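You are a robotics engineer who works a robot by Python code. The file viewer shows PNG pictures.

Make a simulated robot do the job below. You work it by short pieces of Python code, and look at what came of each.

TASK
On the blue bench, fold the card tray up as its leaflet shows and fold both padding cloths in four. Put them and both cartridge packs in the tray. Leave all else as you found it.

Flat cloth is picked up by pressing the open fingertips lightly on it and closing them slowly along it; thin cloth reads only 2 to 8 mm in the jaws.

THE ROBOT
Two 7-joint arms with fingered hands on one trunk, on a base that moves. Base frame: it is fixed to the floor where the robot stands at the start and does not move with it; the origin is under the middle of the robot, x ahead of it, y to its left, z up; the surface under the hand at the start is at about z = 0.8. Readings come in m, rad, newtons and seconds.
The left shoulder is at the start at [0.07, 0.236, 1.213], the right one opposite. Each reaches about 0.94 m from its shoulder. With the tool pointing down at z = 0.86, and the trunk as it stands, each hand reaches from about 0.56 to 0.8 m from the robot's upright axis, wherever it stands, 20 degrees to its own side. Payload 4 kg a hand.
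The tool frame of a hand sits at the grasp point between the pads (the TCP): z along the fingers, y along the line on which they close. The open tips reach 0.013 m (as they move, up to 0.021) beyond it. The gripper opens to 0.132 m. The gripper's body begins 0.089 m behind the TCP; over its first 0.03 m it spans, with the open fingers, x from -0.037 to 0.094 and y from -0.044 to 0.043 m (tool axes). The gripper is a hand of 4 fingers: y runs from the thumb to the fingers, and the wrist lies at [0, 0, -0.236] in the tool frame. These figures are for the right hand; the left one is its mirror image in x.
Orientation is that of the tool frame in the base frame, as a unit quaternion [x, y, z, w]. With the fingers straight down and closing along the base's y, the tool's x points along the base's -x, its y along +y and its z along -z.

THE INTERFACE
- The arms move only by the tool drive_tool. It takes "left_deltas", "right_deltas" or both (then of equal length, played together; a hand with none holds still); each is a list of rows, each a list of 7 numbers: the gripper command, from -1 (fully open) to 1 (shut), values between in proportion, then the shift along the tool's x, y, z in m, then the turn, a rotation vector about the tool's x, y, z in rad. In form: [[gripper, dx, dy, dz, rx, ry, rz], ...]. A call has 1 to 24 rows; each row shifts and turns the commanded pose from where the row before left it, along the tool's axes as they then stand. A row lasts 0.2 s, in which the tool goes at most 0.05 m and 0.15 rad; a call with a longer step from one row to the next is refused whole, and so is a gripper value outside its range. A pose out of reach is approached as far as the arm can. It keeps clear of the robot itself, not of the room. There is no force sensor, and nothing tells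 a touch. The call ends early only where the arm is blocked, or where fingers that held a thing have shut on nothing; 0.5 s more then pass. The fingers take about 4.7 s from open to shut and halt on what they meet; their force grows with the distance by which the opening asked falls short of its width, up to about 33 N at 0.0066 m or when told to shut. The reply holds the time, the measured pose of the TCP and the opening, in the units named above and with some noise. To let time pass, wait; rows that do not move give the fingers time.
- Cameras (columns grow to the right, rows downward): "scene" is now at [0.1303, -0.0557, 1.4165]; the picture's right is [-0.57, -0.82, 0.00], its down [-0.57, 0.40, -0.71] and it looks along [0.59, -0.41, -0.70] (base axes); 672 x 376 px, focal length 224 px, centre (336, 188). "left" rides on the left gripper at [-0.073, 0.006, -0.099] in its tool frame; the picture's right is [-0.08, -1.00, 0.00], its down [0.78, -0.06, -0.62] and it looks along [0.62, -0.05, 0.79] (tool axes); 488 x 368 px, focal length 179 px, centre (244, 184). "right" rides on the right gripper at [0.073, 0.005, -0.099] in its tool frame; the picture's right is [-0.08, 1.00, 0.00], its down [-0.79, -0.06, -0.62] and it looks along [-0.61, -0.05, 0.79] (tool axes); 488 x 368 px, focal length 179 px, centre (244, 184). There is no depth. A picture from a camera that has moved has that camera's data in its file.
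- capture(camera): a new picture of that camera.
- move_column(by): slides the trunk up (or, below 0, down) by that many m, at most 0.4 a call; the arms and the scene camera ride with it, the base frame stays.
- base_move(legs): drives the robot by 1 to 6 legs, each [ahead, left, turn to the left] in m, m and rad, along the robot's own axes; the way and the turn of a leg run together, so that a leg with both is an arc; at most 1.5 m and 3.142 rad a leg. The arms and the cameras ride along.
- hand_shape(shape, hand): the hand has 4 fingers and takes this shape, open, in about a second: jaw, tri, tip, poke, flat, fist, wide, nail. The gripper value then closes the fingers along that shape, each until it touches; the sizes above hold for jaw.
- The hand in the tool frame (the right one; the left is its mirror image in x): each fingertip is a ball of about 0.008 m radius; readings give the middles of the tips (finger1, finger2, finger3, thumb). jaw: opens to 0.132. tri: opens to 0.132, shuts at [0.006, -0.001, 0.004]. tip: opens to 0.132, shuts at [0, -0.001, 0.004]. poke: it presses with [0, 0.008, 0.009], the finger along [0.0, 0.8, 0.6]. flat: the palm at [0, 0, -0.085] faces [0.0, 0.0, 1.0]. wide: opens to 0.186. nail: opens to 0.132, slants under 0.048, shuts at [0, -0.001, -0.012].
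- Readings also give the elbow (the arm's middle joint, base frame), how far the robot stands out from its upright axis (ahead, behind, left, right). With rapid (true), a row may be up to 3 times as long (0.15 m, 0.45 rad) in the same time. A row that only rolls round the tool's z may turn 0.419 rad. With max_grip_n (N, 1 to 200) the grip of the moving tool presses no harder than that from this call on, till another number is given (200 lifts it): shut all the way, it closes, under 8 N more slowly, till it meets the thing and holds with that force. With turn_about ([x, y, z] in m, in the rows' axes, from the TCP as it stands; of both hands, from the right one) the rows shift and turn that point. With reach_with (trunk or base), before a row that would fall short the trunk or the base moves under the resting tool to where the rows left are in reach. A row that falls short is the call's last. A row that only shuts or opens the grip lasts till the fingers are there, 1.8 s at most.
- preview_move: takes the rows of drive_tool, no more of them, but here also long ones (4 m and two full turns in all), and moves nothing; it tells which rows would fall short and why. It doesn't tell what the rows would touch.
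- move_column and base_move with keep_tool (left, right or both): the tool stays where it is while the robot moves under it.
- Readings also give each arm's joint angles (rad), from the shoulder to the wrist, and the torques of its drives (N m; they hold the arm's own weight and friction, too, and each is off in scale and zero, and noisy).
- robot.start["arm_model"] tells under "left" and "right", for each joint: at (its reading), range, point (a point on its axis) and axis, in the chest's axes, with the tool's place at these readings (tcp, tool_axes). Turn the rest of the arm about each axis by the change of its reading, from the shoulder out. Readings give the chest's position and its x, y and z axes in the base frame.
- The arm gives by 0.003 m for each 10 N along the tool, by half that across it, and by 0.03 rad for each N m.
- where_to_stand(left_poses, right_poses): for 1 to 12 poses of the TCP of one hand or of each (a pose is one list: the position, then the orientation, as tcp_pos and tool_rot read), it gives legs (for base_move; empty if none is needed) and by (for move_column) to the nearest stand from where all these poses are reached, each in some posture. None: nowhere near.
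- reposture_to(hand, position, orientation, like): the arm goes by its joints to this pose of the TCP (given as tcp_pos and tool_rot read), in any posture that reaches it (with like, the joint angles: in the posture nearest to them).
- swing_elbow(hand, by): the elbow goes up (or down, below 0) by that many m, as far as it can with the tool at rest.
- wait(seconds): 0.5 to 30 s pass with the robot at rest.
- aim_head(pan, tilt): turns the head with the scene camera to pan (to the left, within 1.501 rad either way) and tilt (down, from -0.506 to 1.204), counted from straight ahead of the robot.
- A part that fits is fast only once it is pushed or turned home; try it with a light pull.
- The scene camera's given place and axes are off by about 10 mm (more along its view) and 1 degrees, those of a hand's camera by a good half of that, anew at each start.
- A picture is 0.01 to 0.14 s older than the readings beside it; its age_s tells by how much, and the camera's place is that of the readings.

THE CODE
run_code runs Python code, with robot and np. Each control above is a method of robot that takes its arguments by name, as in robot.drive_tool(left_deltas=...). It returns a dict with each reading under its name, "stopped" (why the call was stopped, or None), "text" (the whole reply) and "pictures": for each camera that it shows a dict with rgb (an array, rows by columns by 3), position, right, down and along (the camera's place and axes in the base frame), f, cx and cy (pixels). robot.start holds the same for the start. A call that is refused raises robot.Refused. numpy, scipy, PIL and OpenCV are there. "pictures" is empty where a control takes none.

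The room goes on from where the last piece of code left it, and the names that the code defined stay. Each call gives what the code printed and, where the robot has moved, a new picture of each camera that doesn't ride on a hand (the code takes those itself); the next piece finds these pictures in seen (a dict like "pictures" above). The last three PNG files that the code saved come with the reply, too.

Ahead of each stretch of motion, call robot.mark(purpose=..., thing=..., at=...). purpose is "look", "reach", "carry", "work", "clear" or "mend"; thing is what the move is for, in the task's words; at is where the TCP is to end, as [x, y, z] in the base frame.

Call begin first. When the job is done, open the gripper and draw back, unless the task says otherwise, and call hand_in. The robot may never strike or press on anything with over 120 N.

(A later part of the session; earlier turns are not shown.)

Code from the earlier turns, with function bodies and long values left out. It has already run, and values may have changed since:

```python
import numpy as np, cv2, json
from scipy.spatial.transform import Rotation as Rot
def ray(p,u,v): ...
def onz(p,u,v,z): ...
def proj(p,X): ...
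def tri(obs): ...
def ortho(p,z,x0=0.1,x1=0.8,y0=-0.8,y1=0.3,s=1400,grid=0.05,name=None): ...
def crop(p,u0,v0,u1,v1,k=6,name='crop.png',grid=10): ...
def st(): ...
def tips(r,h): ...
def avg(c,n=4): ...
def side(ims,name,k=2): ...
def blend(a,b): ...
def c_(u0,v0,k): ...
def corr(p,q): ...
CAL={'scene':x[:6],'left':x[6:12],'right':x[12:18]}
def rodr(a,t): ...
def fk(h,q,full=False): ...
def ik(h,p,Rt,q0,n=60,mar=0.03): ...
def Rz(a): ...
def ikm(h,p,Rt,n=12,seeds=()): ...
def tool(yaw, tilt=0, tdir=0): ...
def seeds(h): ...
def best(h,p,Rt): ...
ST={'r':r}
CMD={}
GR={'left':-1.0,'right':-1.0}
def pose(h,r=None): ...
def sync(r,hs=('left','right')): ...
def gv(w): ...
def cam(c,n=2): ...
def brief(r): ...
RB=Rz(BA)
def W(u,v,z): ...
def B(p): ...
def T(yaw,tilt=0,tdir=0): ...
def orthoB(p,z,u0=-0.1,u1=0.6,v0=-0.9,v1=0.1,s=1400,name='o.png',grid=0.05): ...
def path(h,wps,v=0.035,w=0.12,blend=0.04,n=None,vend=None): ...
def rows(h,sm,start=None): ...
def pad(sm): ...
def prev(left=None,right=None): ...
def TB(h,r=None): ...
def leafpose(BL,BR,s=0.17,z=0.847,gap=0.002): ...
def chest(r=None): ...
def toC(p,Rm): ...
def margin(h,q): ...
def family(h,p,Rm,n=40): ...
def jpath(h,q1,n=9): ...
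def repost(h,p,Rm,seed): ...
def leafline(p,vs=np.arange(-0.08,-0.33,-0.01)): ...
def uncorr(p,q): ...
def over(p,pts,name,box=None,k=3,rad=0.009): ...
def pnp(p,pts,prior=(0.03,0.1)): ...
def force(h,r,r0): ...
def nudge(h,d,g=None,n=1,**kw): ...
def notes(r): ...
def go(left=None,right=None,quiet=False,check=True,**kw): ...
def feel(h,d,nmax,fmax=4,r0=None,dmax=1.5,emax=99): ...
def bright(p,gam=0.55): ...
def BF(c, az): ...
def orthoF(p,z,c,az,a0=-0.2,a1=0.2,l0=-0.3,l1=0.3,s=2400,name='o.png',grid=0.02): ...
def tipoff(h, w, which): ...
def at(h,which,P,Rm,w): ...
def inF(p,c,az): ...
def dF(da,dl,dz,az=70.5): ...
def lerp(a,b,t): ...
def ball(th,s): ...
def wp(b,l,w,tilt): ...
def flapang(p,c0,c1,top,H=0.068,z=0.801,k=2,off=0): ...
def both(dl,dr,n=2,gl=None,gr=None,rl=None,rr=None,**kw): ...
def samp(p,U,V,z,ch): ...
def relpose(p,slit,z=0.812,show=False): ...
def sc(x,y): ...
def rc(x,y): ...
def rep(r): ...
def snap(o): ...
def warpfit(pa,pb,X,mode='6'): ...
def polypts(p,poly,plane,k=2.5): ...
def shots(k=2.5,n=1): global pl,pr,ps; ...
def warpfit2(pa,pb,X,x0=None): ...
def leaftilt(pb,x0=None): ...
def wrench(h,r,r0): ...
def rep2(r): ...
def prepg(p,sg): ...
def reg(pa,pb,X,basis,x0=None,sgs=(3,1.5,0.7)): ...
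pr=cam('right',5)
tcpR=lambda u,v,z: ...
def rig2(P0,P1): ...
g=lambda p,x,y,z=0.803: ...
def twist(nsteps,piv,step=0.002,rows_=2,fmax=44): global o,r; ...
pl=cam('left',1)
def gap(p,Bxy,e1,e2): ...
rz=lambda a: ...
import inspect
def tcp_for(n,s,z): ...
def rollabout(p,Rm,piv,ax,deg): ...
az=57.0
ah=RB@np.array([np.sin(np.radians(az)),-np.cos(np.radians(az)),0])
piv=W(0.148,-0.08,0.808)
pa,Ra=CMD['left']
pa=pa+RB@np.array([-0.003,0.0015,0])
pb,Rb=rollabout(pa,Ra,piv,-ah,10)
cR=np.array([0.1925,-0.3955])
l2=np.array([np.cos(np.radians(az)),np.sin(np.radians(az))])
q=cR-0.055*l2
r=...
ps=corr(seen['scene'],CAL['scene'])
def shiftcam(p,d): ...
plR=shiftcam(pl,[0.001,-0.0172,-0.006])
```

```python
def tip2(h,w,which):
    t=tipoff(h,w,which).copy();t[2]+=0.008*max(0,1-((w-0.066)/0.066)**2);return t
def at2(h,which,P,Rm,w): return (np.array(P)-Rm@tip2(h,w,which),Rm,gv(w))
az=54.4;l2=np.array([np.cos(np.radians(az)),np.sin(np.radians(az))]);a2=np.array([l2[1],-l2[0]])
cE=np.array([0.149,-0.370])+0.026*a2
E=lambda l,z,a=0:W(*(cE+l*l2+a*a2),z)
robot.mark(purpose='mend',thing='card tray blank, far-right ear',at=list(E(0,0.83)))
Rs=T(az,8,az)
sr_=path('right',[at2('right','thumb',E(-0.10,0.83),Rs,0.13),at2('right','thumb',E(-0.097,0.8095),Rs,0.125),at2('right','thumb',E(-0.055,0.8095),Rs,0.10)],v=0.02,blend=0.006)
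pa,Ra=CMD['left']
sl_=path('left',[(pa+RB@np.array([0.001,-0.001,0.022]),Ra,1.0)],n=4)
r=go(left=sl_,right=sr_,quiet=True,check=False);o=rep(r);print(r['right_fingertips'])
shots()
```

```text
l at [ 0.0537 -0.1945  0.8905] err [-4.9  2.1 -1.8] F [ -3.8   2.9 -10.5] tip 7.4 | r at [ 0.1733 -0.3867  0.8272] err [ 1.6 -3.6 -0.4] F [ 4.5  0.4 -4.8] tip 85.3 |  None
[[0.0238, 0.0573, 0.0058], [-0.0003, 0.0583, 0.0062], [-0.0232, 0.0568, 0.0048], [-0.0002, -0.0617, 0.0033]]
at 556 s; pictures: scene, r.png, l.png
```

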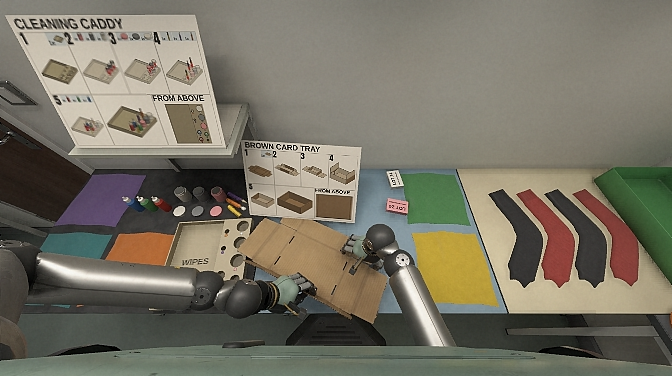

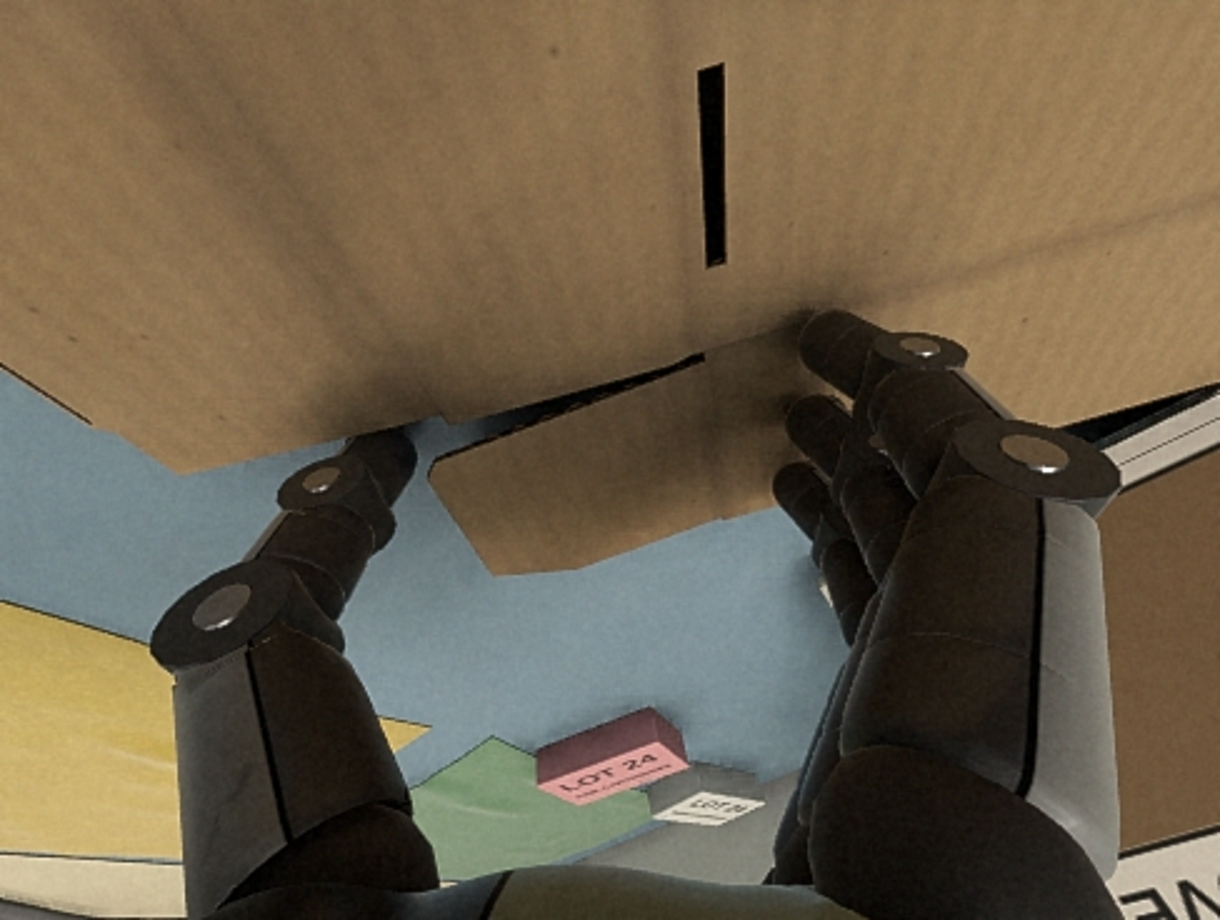

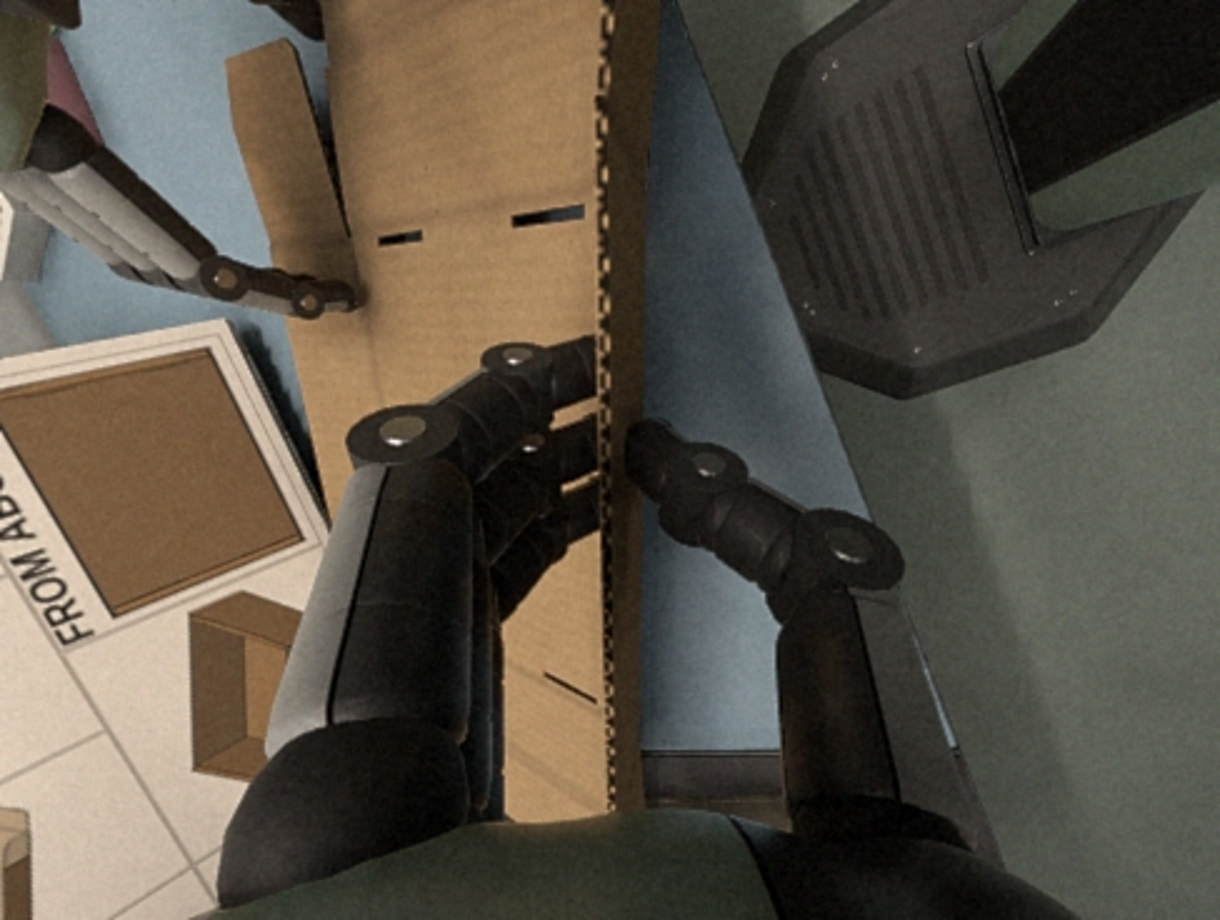

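```python
ps=corr(seen['scene'],CAL['scene'])
orthoB(ps,0.805,-0.05,0.6,-0.65,0.25,1300,'o.png')
plR=shiftcam(pl,[0.001,-0.0172,-0.006])
for nm,a,b in (('notch',(704,357),(349,236)),('junction',(722,519),(269,242)),('slot far end',(716,266),(379,242)),('tip out',(494,575),(225,58)),('tip in',(429,472),(288,39)),('chamfer',(575,569),(234,125))):
    X,res=tri([(pr,a[0]/2.5,a[1]/2.5),(plR,b[0]/2.5,b[1]/2.5)]);print(nm,np.round(B(X),4),res)
p,Rm=pose('right',r);print(np.round([B(p+Rm@f) for f in np.array(r['right_fingertips'])],4))
```

```text
notch [ 0.1718 -0.3502  0.8269] [array([1.7, 0.7]), array([ 0.5, -0.8])]
junction [ 0.2299 -0.3801  0.8231] [array([1.5, 1.3]), array([ 1.1, -0.6])]
slot far end [ 0.1543 -0.3367  0.8297] [array([1.3, 0.4]), array([ 0.3, -0.5])]
tip out [ 0.169  -0.4224  0.8486] [array([ 1.8, -0.9]), array([-0.7, -1.6])]
tip in [ 0.1395 -0.4107  0.842 ] [array([ 0.9, -0.4]), array([-0.3, -0.7])]
chamfer [ 0.1983 -0.4195  0.8347] [array([2.5, 0.3]), array([ 0.3, -1.8])]
[[ 0.188  -0.3262  0.8293]
 [ 0.2081 -0.3396  0.829 ]
 [ 0.2256 -0.3545  0.8302]
 [ 0.1376 -0.4358  0.8155]]
at 556 s; pictures: o.png
```

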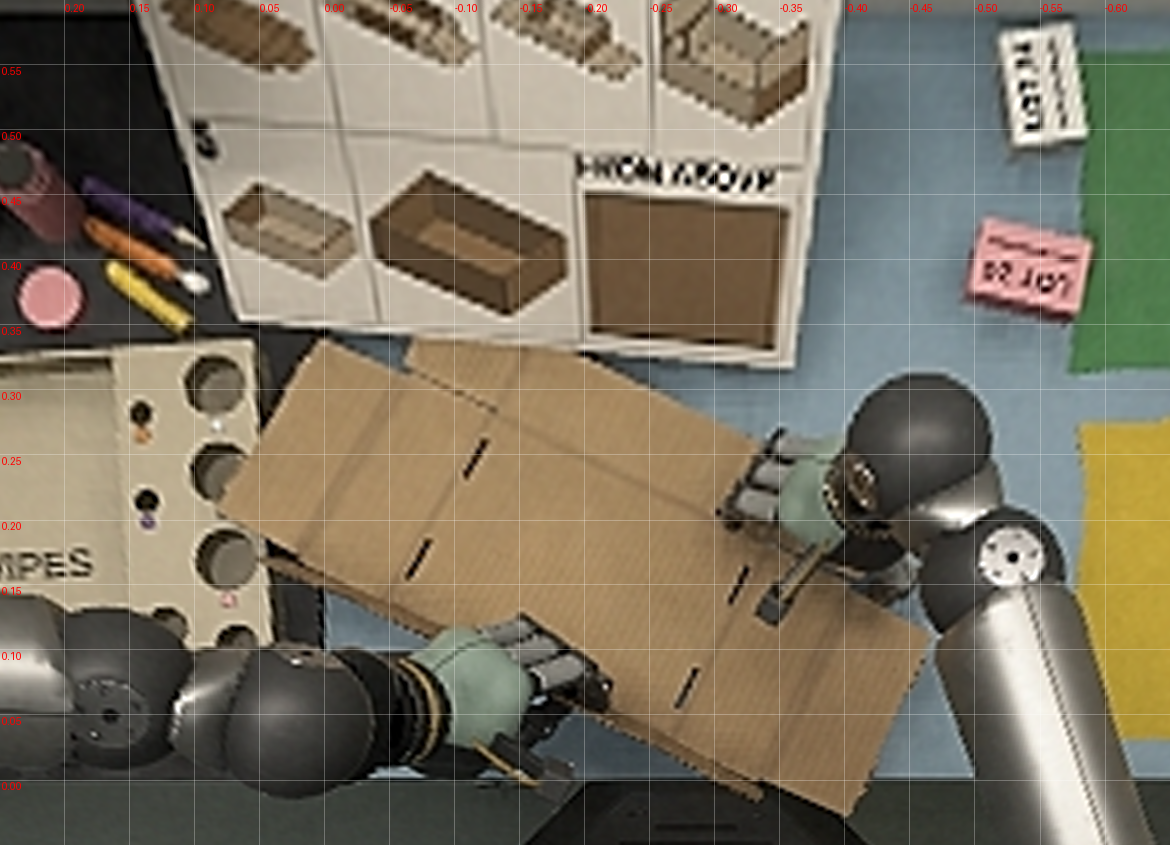

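```python
def tip2(h,w,which): return tipoff(h,w,which)
az=62.7;l2=np.array([np.cos(np.radians(az)),np.sin(np.radians(az))]);a2=np.array([l2[1],-l2[0]])
cE=np.array([0.1718,-0.3502])+0.034*a2
robot.mark(purpose='mend',thing='card tray blank, far-right ear',at=list(E(0,0.84)))
Rs=T(az,10,az)
sr_=path('right',[at2('right','thumb',E(-0.072,0.815),Rs,0.085),at2('right','thumb',E(-0.04,0.822),T(az,12,az),0.045),(E(0.0,0.838),T(az,4,az),1.0)],v=0.02,blend=0.006)
sr_+= [sr_[-1]]
r=go(right=sr_,quiet=True,check=False);o=rep(r);print(r['right_fingertips'],r['right_gripper_width'])
if r['right_gripper_width']>0.0005:
    r=both([0.005,-0.07,-0.005],[0.005,-0.07,0],n=5);o=rep(r)
shots()
```

```text
l at [ 0.0542 -0.1952  0.8903] err [-4.3  1.4 -2. ] F [ -1.7  -0.5 -12. ] tip 5.7 | r at [ 0.2031 -0.3679  0.838 ] err [ 1.1 -2.1 -0. ] F [ 1.7  4.3 -4.4] tip 40.6 |  None
[[0.0231, -0.0024, 0.0041], [0.0, -0.0019, 0.0033], [-0.0229, -0.0039, 0.0042], [0.0, -0.017, -0.0001]] 0.0086
l at [ 0.0595 -0.2661  0.8847] err [-4.1  0.5 -2.6] F [-3.   3.2 -9.8] tip 6.1 | r at [ 0.2074 -0.4403  0.838 ] err [ 0.4 -4.5 -0. ] F [ 2.4  3.4 -4.7] tip 40.6 |  None
at 562 s; pictures: scene, r.png, l.png
```

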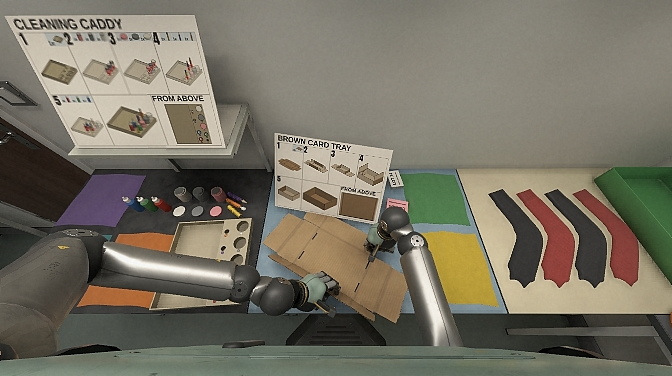

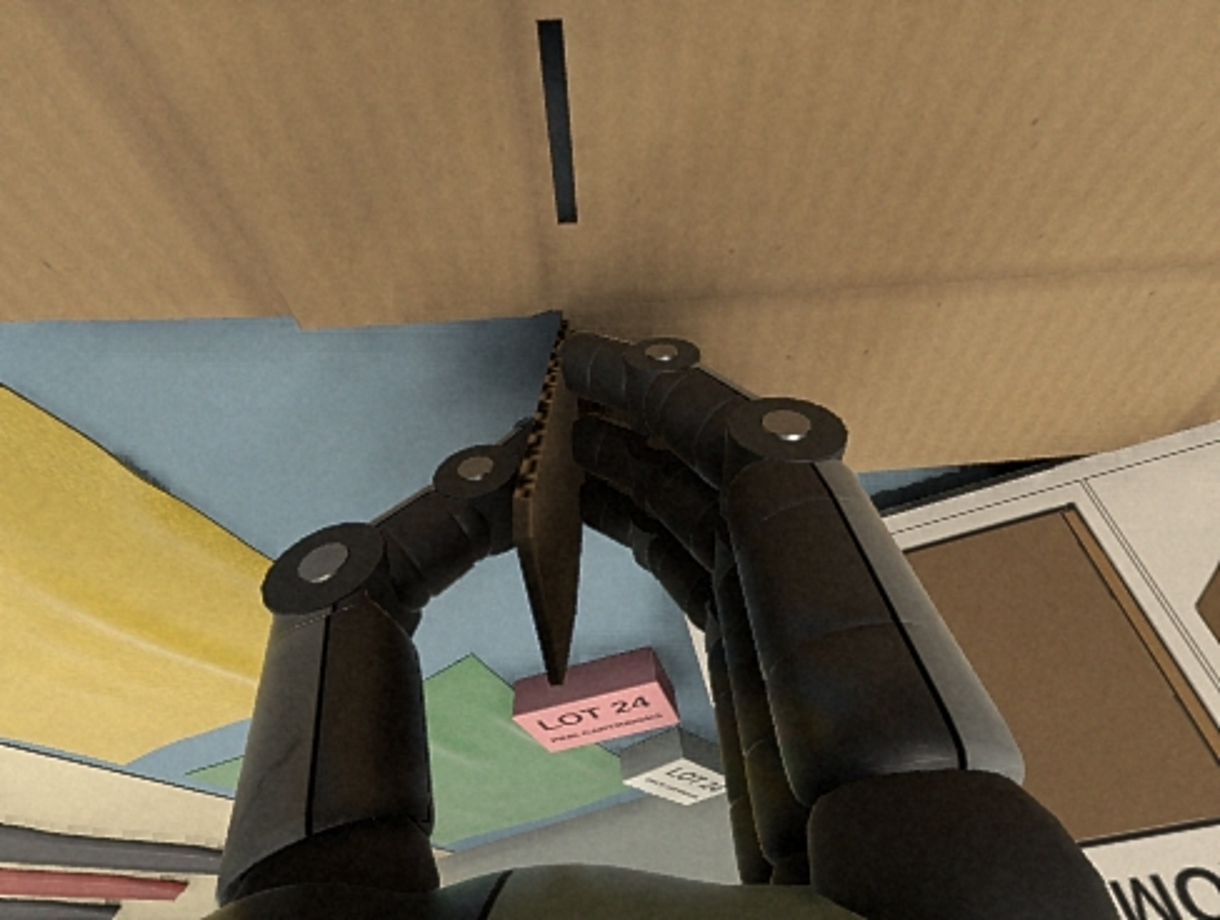

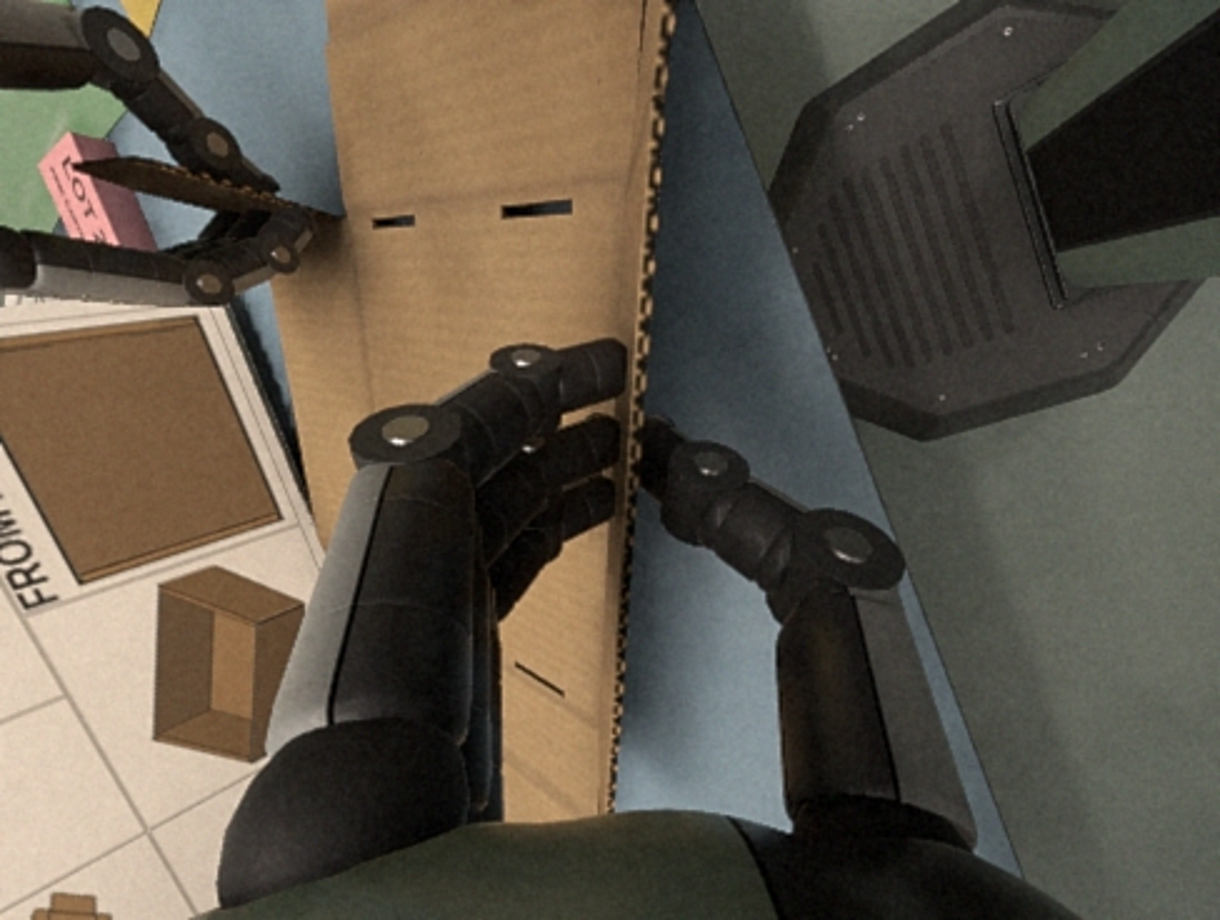

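```python
ps=corr(seen['scene'],CAL['scene'])
orthoB(ps,0.807,-0.05,0.6,-0.65,0.25,1300,'o.png')
print(r['text'])
```

```text
time: 562.3
left_tcp_pos: [0.246, -0.0646, 0.8847]
left_tool_rot: [0.888, 0.384, -0.052, 0.248]
left_gripper_width: 0.007
left_shape: jaw
left_fingertips: [[-0.0229, 0.0096, 0.0031], [-0.0008, 0.0098, 0.0032], [0.0221, 0.0089, 0.0036], [-0.0003, -0.0053, 0.0013]]
left_joint angles: [0.747, 0.744, -1.95, 2.091, -0.161, -0.768, 1.517]
left_joint torques: [5.6, 5.09, 1.38, 9.67, 0.21, 0.26, -0.12]
left_elbow: [0.3071, 0.3599, 1.2479]
right_tcp_pos: [0.3637, -0.2605, 0.838]
right_tool_rot: [0.323, 0.946, 0.035, 0.01]
right_gripper_width: 0.007
right_shape: jaw
right_fingertips: [[0.0231, -0.0024, 0.0041], [0.0005, -0.0031, 0.0037], [-0.0225, -0.0047, 0.0029], [0.0, -0.017, -0.0001]]
right_joint angles: [-0.157, -0.033, -0.066, 1.71, -0.386, -1.515, -0.632]
right_joint torques: [7.64, 0.36, -0.4, 8.02, -0.14, 0.05, -0.21]
right_elbow: [-0.002, -0.269, 1.1099]
left joints allow a turn about the tool's z of: [4.887, -2.793]
right joints allow a turn about the tool's z of: [3.142, -4.014]
trunk travel left (down, up): [-0.937, 0.003]
robot x, y, heading: [-0.0085, -0.0399, -0.162]
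stands out: [0.46, 0.29, 0.52, 0.3]
chest position: [-0.0083, -0.0425, 1.4577]
chest axes: [[0.9866, -0.1631, -0.002], [0.1631, 0.9866, -0.0001], [0.002, -0.0002, 1.0]]
head pan, tilt: [-0.002, 0.998]
at 562 s; pictures: o.png
```

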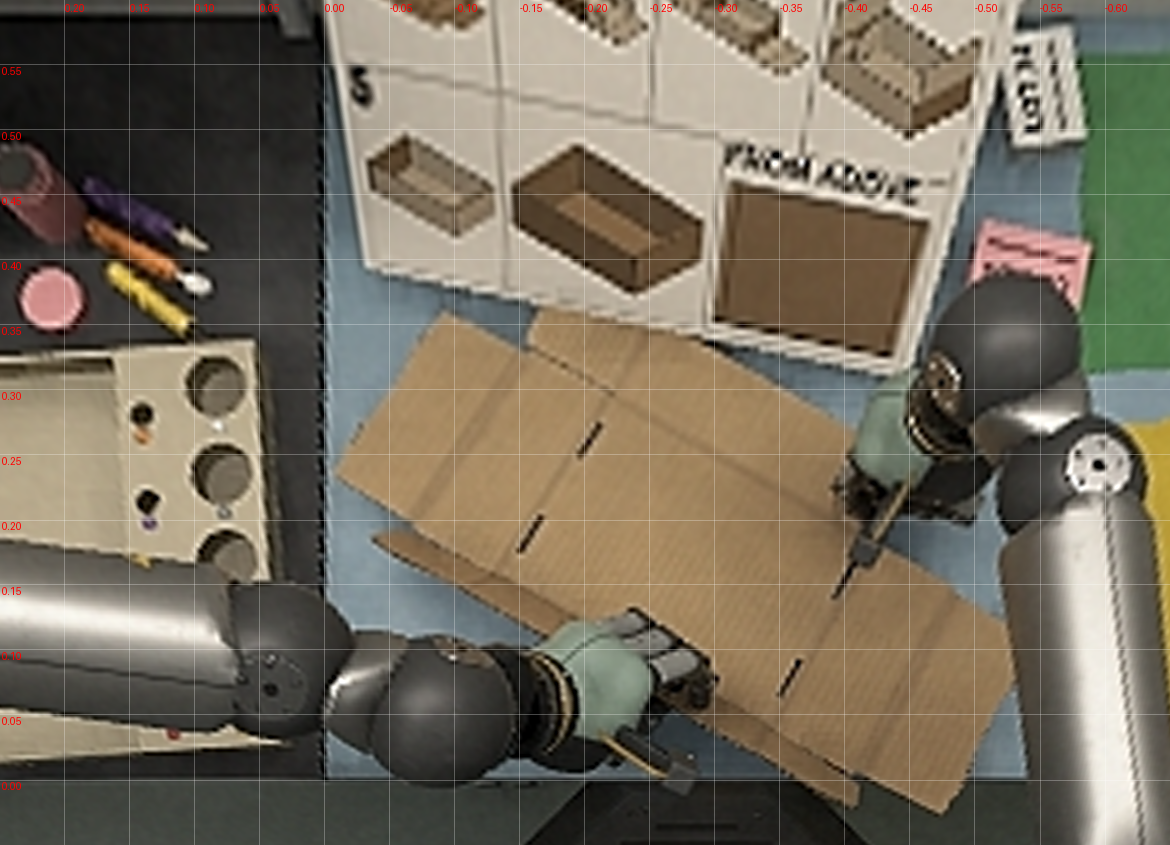

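```python
robot.mark(purpose='mend',thing='leaflet, to hold it down',at=list(W(0.41,-0.19,0.868)))
r=both([0.05,0.0,-0.008],[0.05,0.0,0],n=5);o=rep(r)
pa,Ra=CMD['left'];pb=B(pa)
Rl=T(-25,45,-25)
sl_=path('left',[(pa,Ra,gv(0.03)),(W(pb[0]-0.012,pb[1]+0.012,0.965),T(-30,25,-30),gv(0.04)),(W(0.25,-0.17,0.95),Rl,gv(0.04)),(W(0.355,-0.175,0.885),Rl,gv(0.04))],v=0.04,blend=0.02)
r=go(left=sl_,quiet=True);o=rep(r)
r=robot.hand_shape(shape='flat',hand='left');ST['r']=r;GR['left']=-1.0
shots()
```

```text
l at [ 0.1026 -0.2695  0.8766] err [-10.9  -2.9  -2.7] F [-10.4  -4.6 -10.1] tip 8.2 | r at [ 0.2581 -0.437   0.8385] err [ 1.1 -1.2  0.5] F [ 3.  12.2 -6. ] tip 42.1 |  None
l at [ 0.3496 -0.1718  0.8795] err [-5.4  3.2 -5.5] F [-10.5   6.2  -4.4] tip 25.5 | r at [ 0.2578 -0.4408  0.837 ] err [ 0.7 -5.  -1. ] F [  3.2   2.  -10.5] tip 41.7 |  None
at 571 s; pictures: scene, r.png, l.png
```

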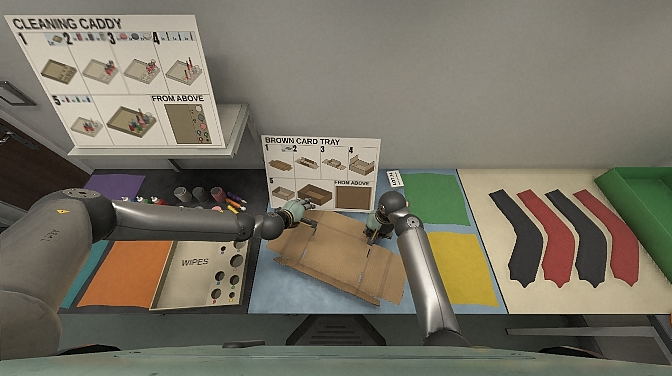

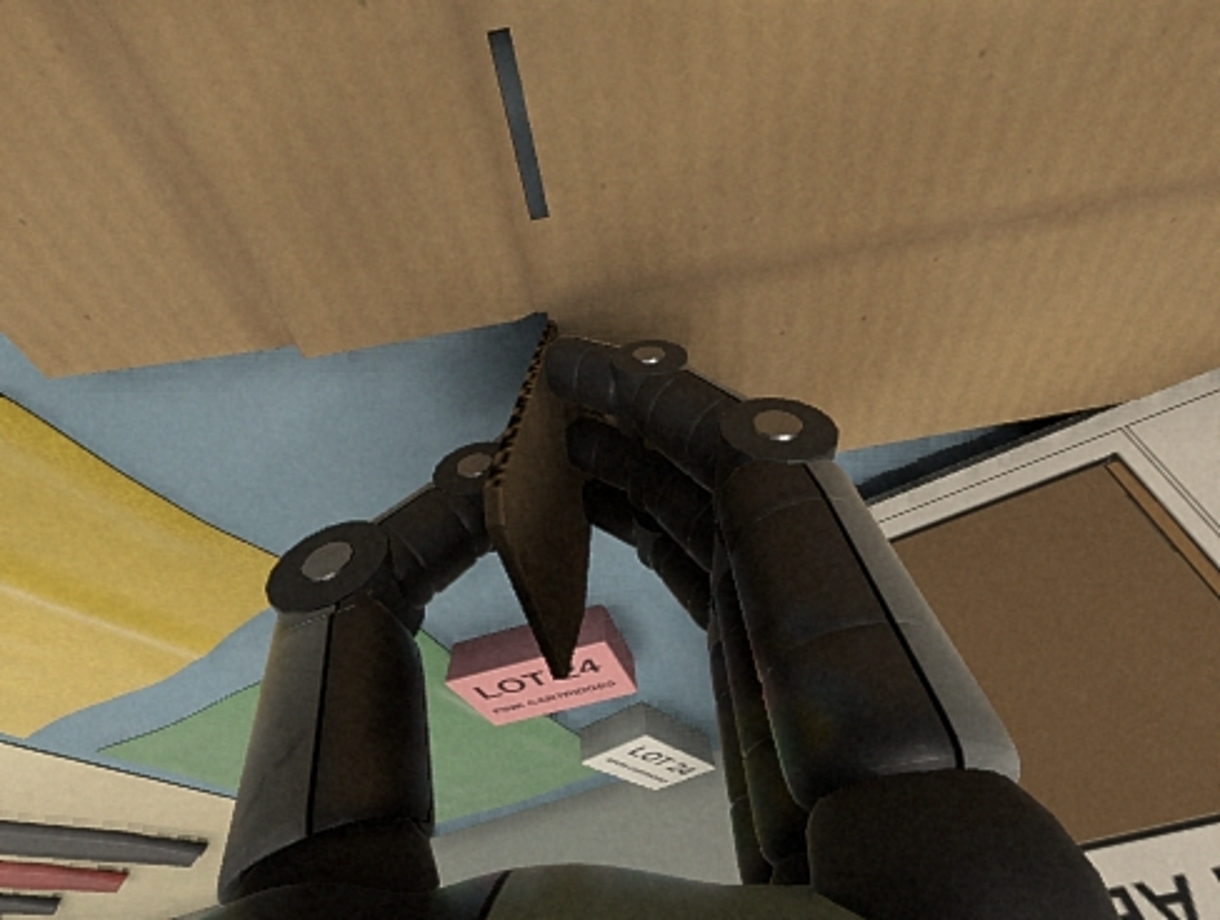

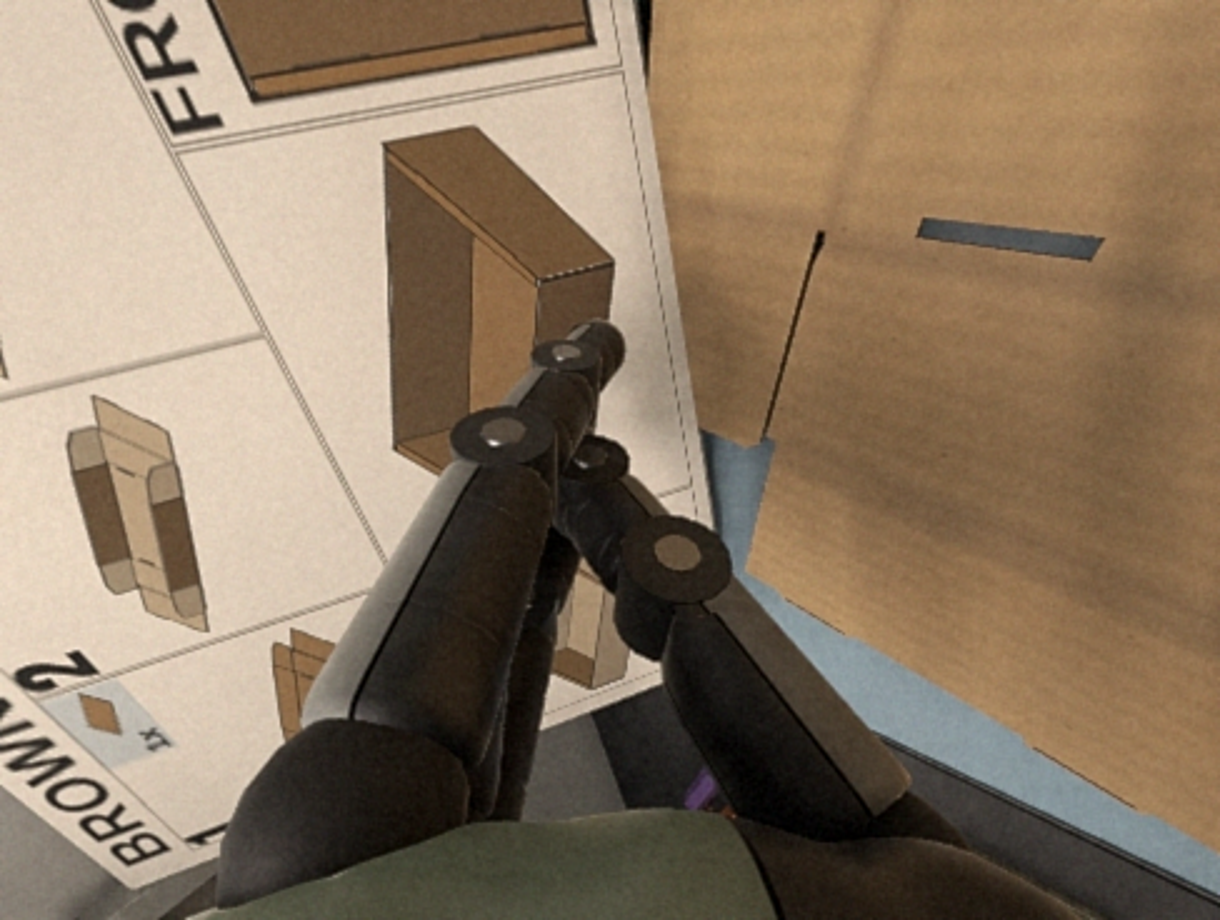

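```python
ps=corr(seen['scene'],CAL['scene'])
orthoB(ps,0.807,-0.05,0.6,-0.65,0.25,1300,'o.png')
orthoB(pl,0.811,0.25,0.47,-0.36,-0.02,3500,'o2.png',0.02)
print(g(pl,820,232,0.811),g(pl,668,205,0.811),g(pl,648,80,0.811),g(pl,716,528,0.811))
```

```text
[ 0.3233 -0.2146  0.811 ] [ 0.3753 -0.2371  0.811 ] [ 0.3739 -0.2741  0.811 ] [ 0.3824 -0.0995  0.811 ]
at 571 s; pictures: o.png, o2.png
```

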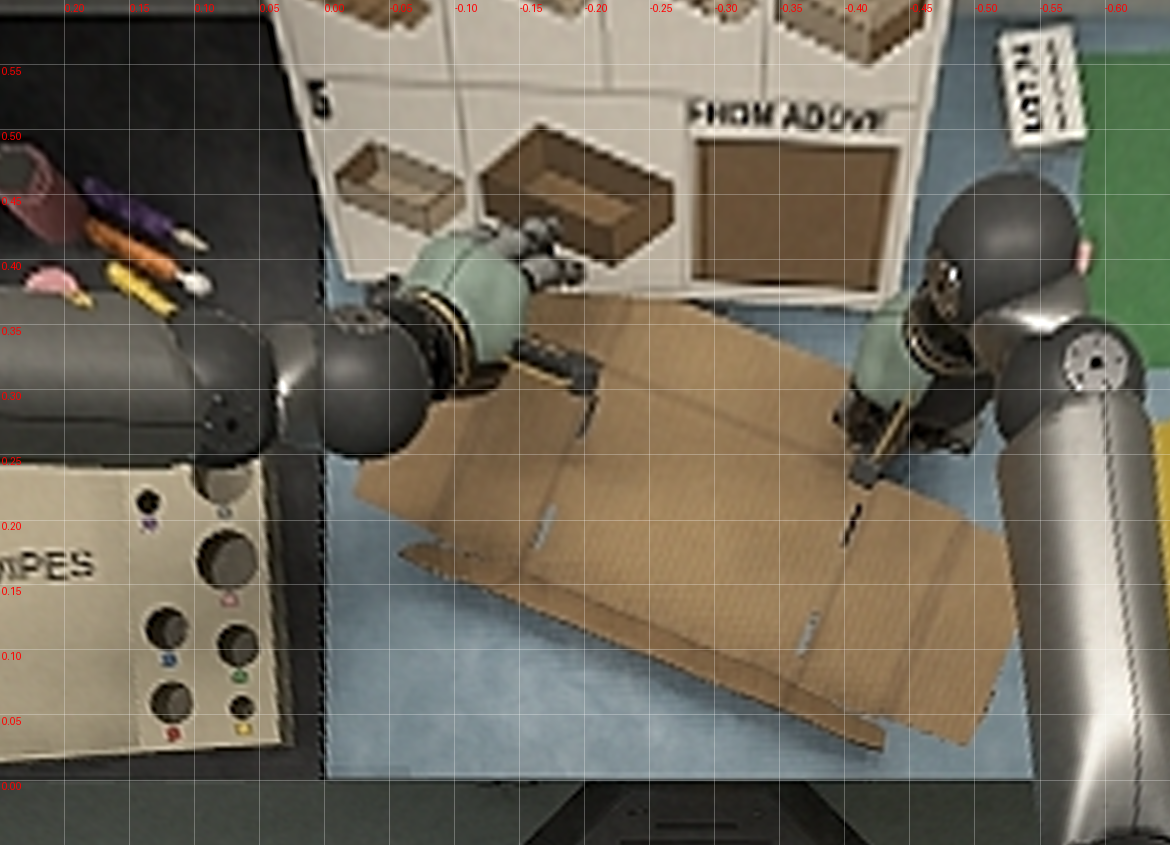

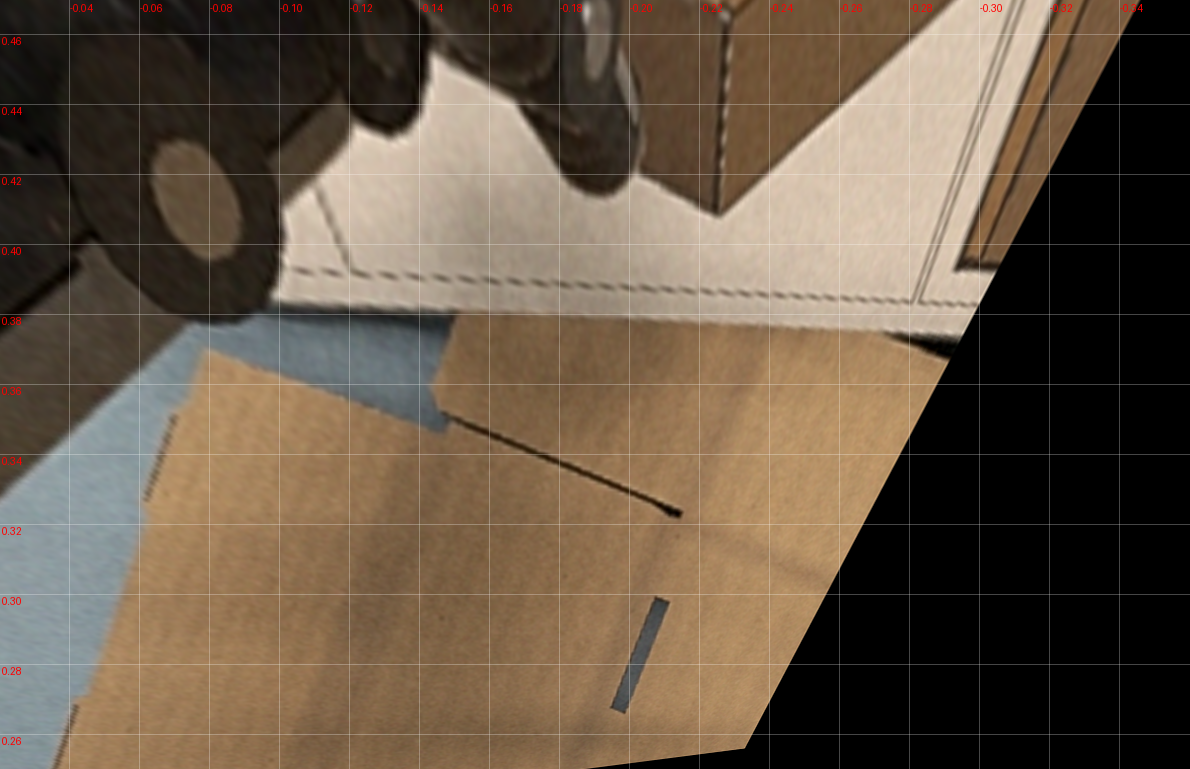

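```python
rl0=ST['r'];r00=ST['r']
robot.mark(purpose='mend',thing='card tray blank caught in the leaflet foot',at=list(W(0.31,-0.40,0.97)))
Rl=CMD['left'][1]
sl_=path('left',[(W(0.380,-0.178,0.866),Rl,-1.0),(W(0.408,-0.178,0.864),Rl,-1.0)],n=5,blend=0.005)
pR,RR=CMD['right']
sr_=[(pR,RR,1.0)]*2+path('right',[(pR+RB@np.array([0.025,0,0]),RR,1.0)],n=3)
r=go(left=sl_,right=sr_,quiet=True,check=False);o=rep(r)
for i in range(4):
    r=both([0.005,0,-0.004],None,n=1);o=rep(r)
    if np.linalg.norm(o['left'])>24:break
az=64.0
ah=RB@np.array([np.sin(np.radians(az)),-np.cos(np.radians(az)),0])
pivR=W(0.412,-0.256,0.803)
pR0,RR0=CMD['right'];crease0=pR0+RR0@np.array([0,-0.008,0.015])
def rollpose(deg,k=0.5):
    Q=Rot.from_rotvec(-ah*np.radians(deg)).as_matrix();Qh=Rot.from_rotvec(-ah*np.radians(deg*k)).as_matrix()
    c=pivR+Q@(crease0-pivR);Rm=Qh@RR0;return c-Rm@np.array([0,-0.008,0.015]),Rm,1.0
print(B(rollpose(30)[0]))
cur=0
for d in (10,20,28):
    r=go(right=[rollpose(x) for x in np.linspace(cur,d,3)[1:]],quiet=True);cur=d;o=rep(r)
    if np.linalg.norm(o['right'])>25 or np.linalg.norm(o['left'])>40:break
shots()
```

```text
l at [ 0.3937 -0.1797  0.8615] err [-14.3  -1.7  -2.5] F [-18.5  -0.9  14.8] tip 5.6 | r at [ 0.2811 -0.4447  0.8353] err [-0.9 -8.9 -2.7] F [-0.4 -5.7 -4.3] tip 0.9 |  None
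l at [ 0.3969 -0.1797  0.8591] err [-16.1  -1.7  -0.9] F [-19.8  -2.8  14.9] tip 8.1 | r at [ 0.2822 -0.4436  0.8357] err [ 0.2 -7.8 -2.3] F [ 1.7 -3.9 -5.3] tip 1.9 |  None
[ 0.3012 -0.3965  0.9458]
l at [ 0.3929 -0.1735  0.8642] err [-20.1   4.5   4.2] F [-31.1   8.3  30.5] tip 3.9 | r at [ 0.2846 -0.4376  0.8731] err [-1.  -9.1 -3.1] F [  6.2  -7.3 -12.4] tip 2.2 |  None
at 574 s; pictures: scene, r.png, l.png
```

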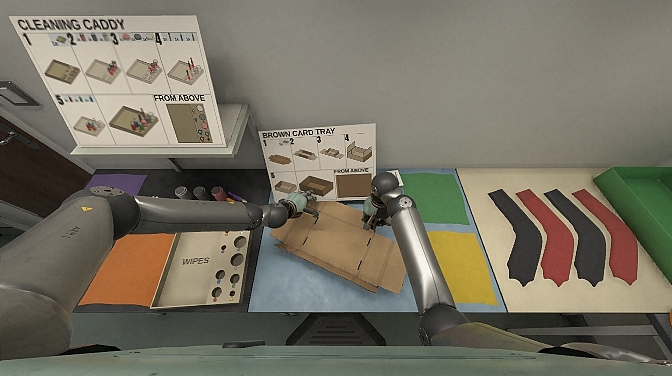

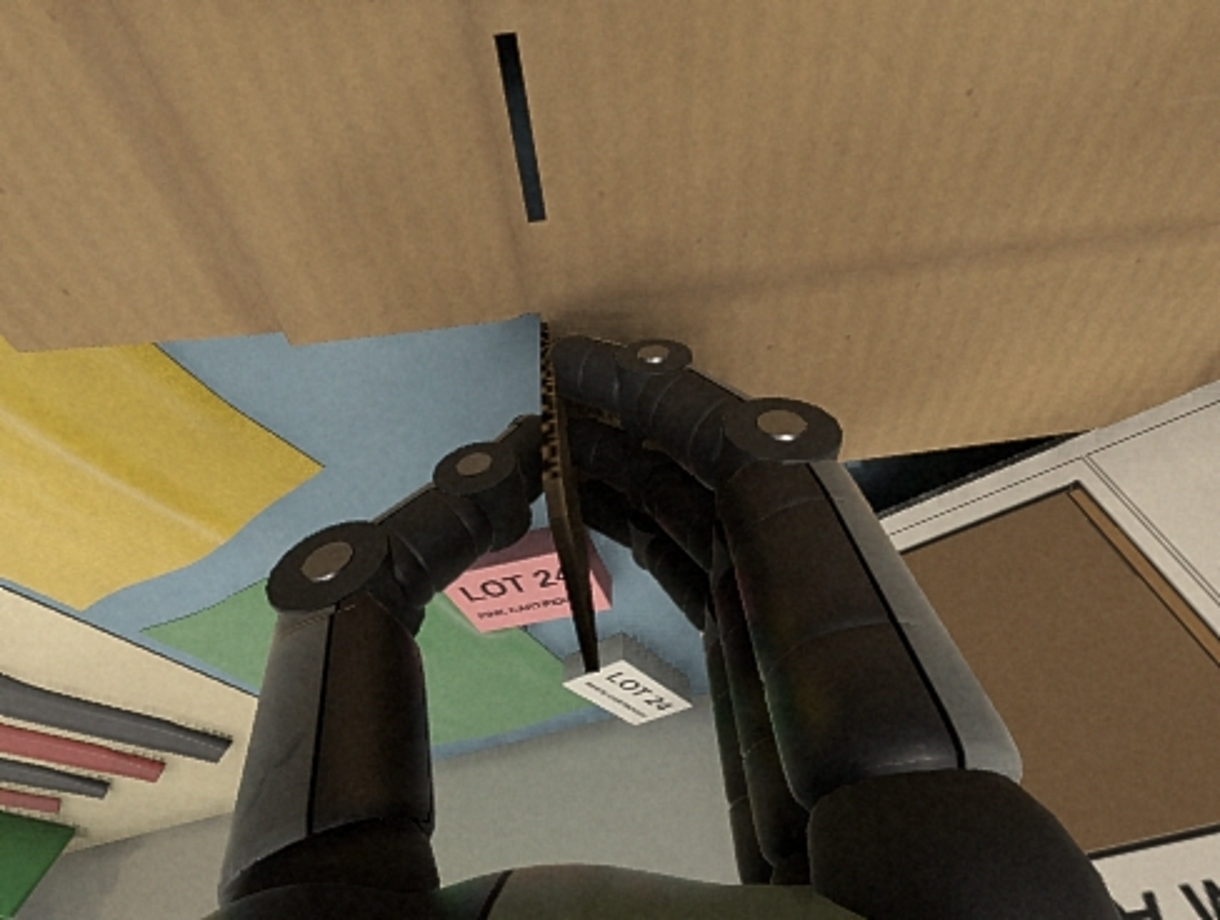

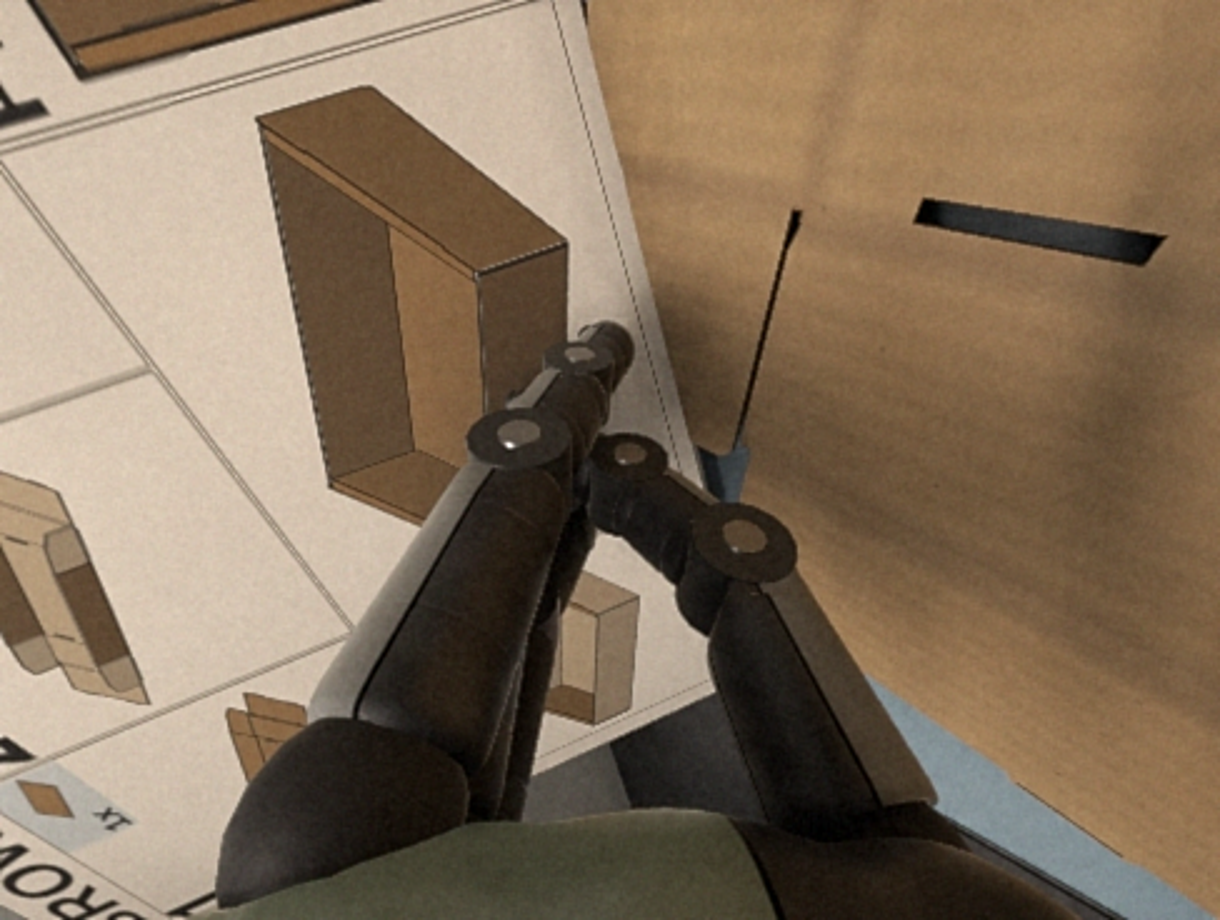

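```python
robot.mark(purpose='mend',thing='leaflet, to hold it down',at=list(W(0.385,-0.25,0.838)))
Rl=T(-45,50,-45)
pl_=B(pose('left',ST['r'])[0])
sl_=path('left',[(W(pl_[0]-0.002,pl_[1],pl_[2]),CMD['left'][1],-1.0),(W(0.365,-0.19,0.866),T(-30,46,-30),-1.0),(W(0.358,-0.25,0.85),Rl,-1.0),(W(0.375,-0.252,0.841),Rl,-1.0)],v=0.025,blend=0.01)
sr_=[rollpose(x) for x in (6,2,0)]
r=go(left=sl_,right=sr_,quiet=True,check=False);o=rep(r);cur=0
shots()
orthoB(pl,0.811,0.25,0.47,-0.40,-0.06,3500,'o2.png',0.02)
```

```text
l at [ 0.3691 -0.2484  0.8349] err [-5.9  3.6 -6.1] F [-2.7  1.9  2.4] tip 7.1 | r at [ 0.2827 -0.4416  0.8371] err [ 0.7 -5.8 -0.9] F [-0.2 -0.1 -1.7] tip 2.2 |  None
at 576 s; pictures: scene, r.png, l.png, o2.png
```

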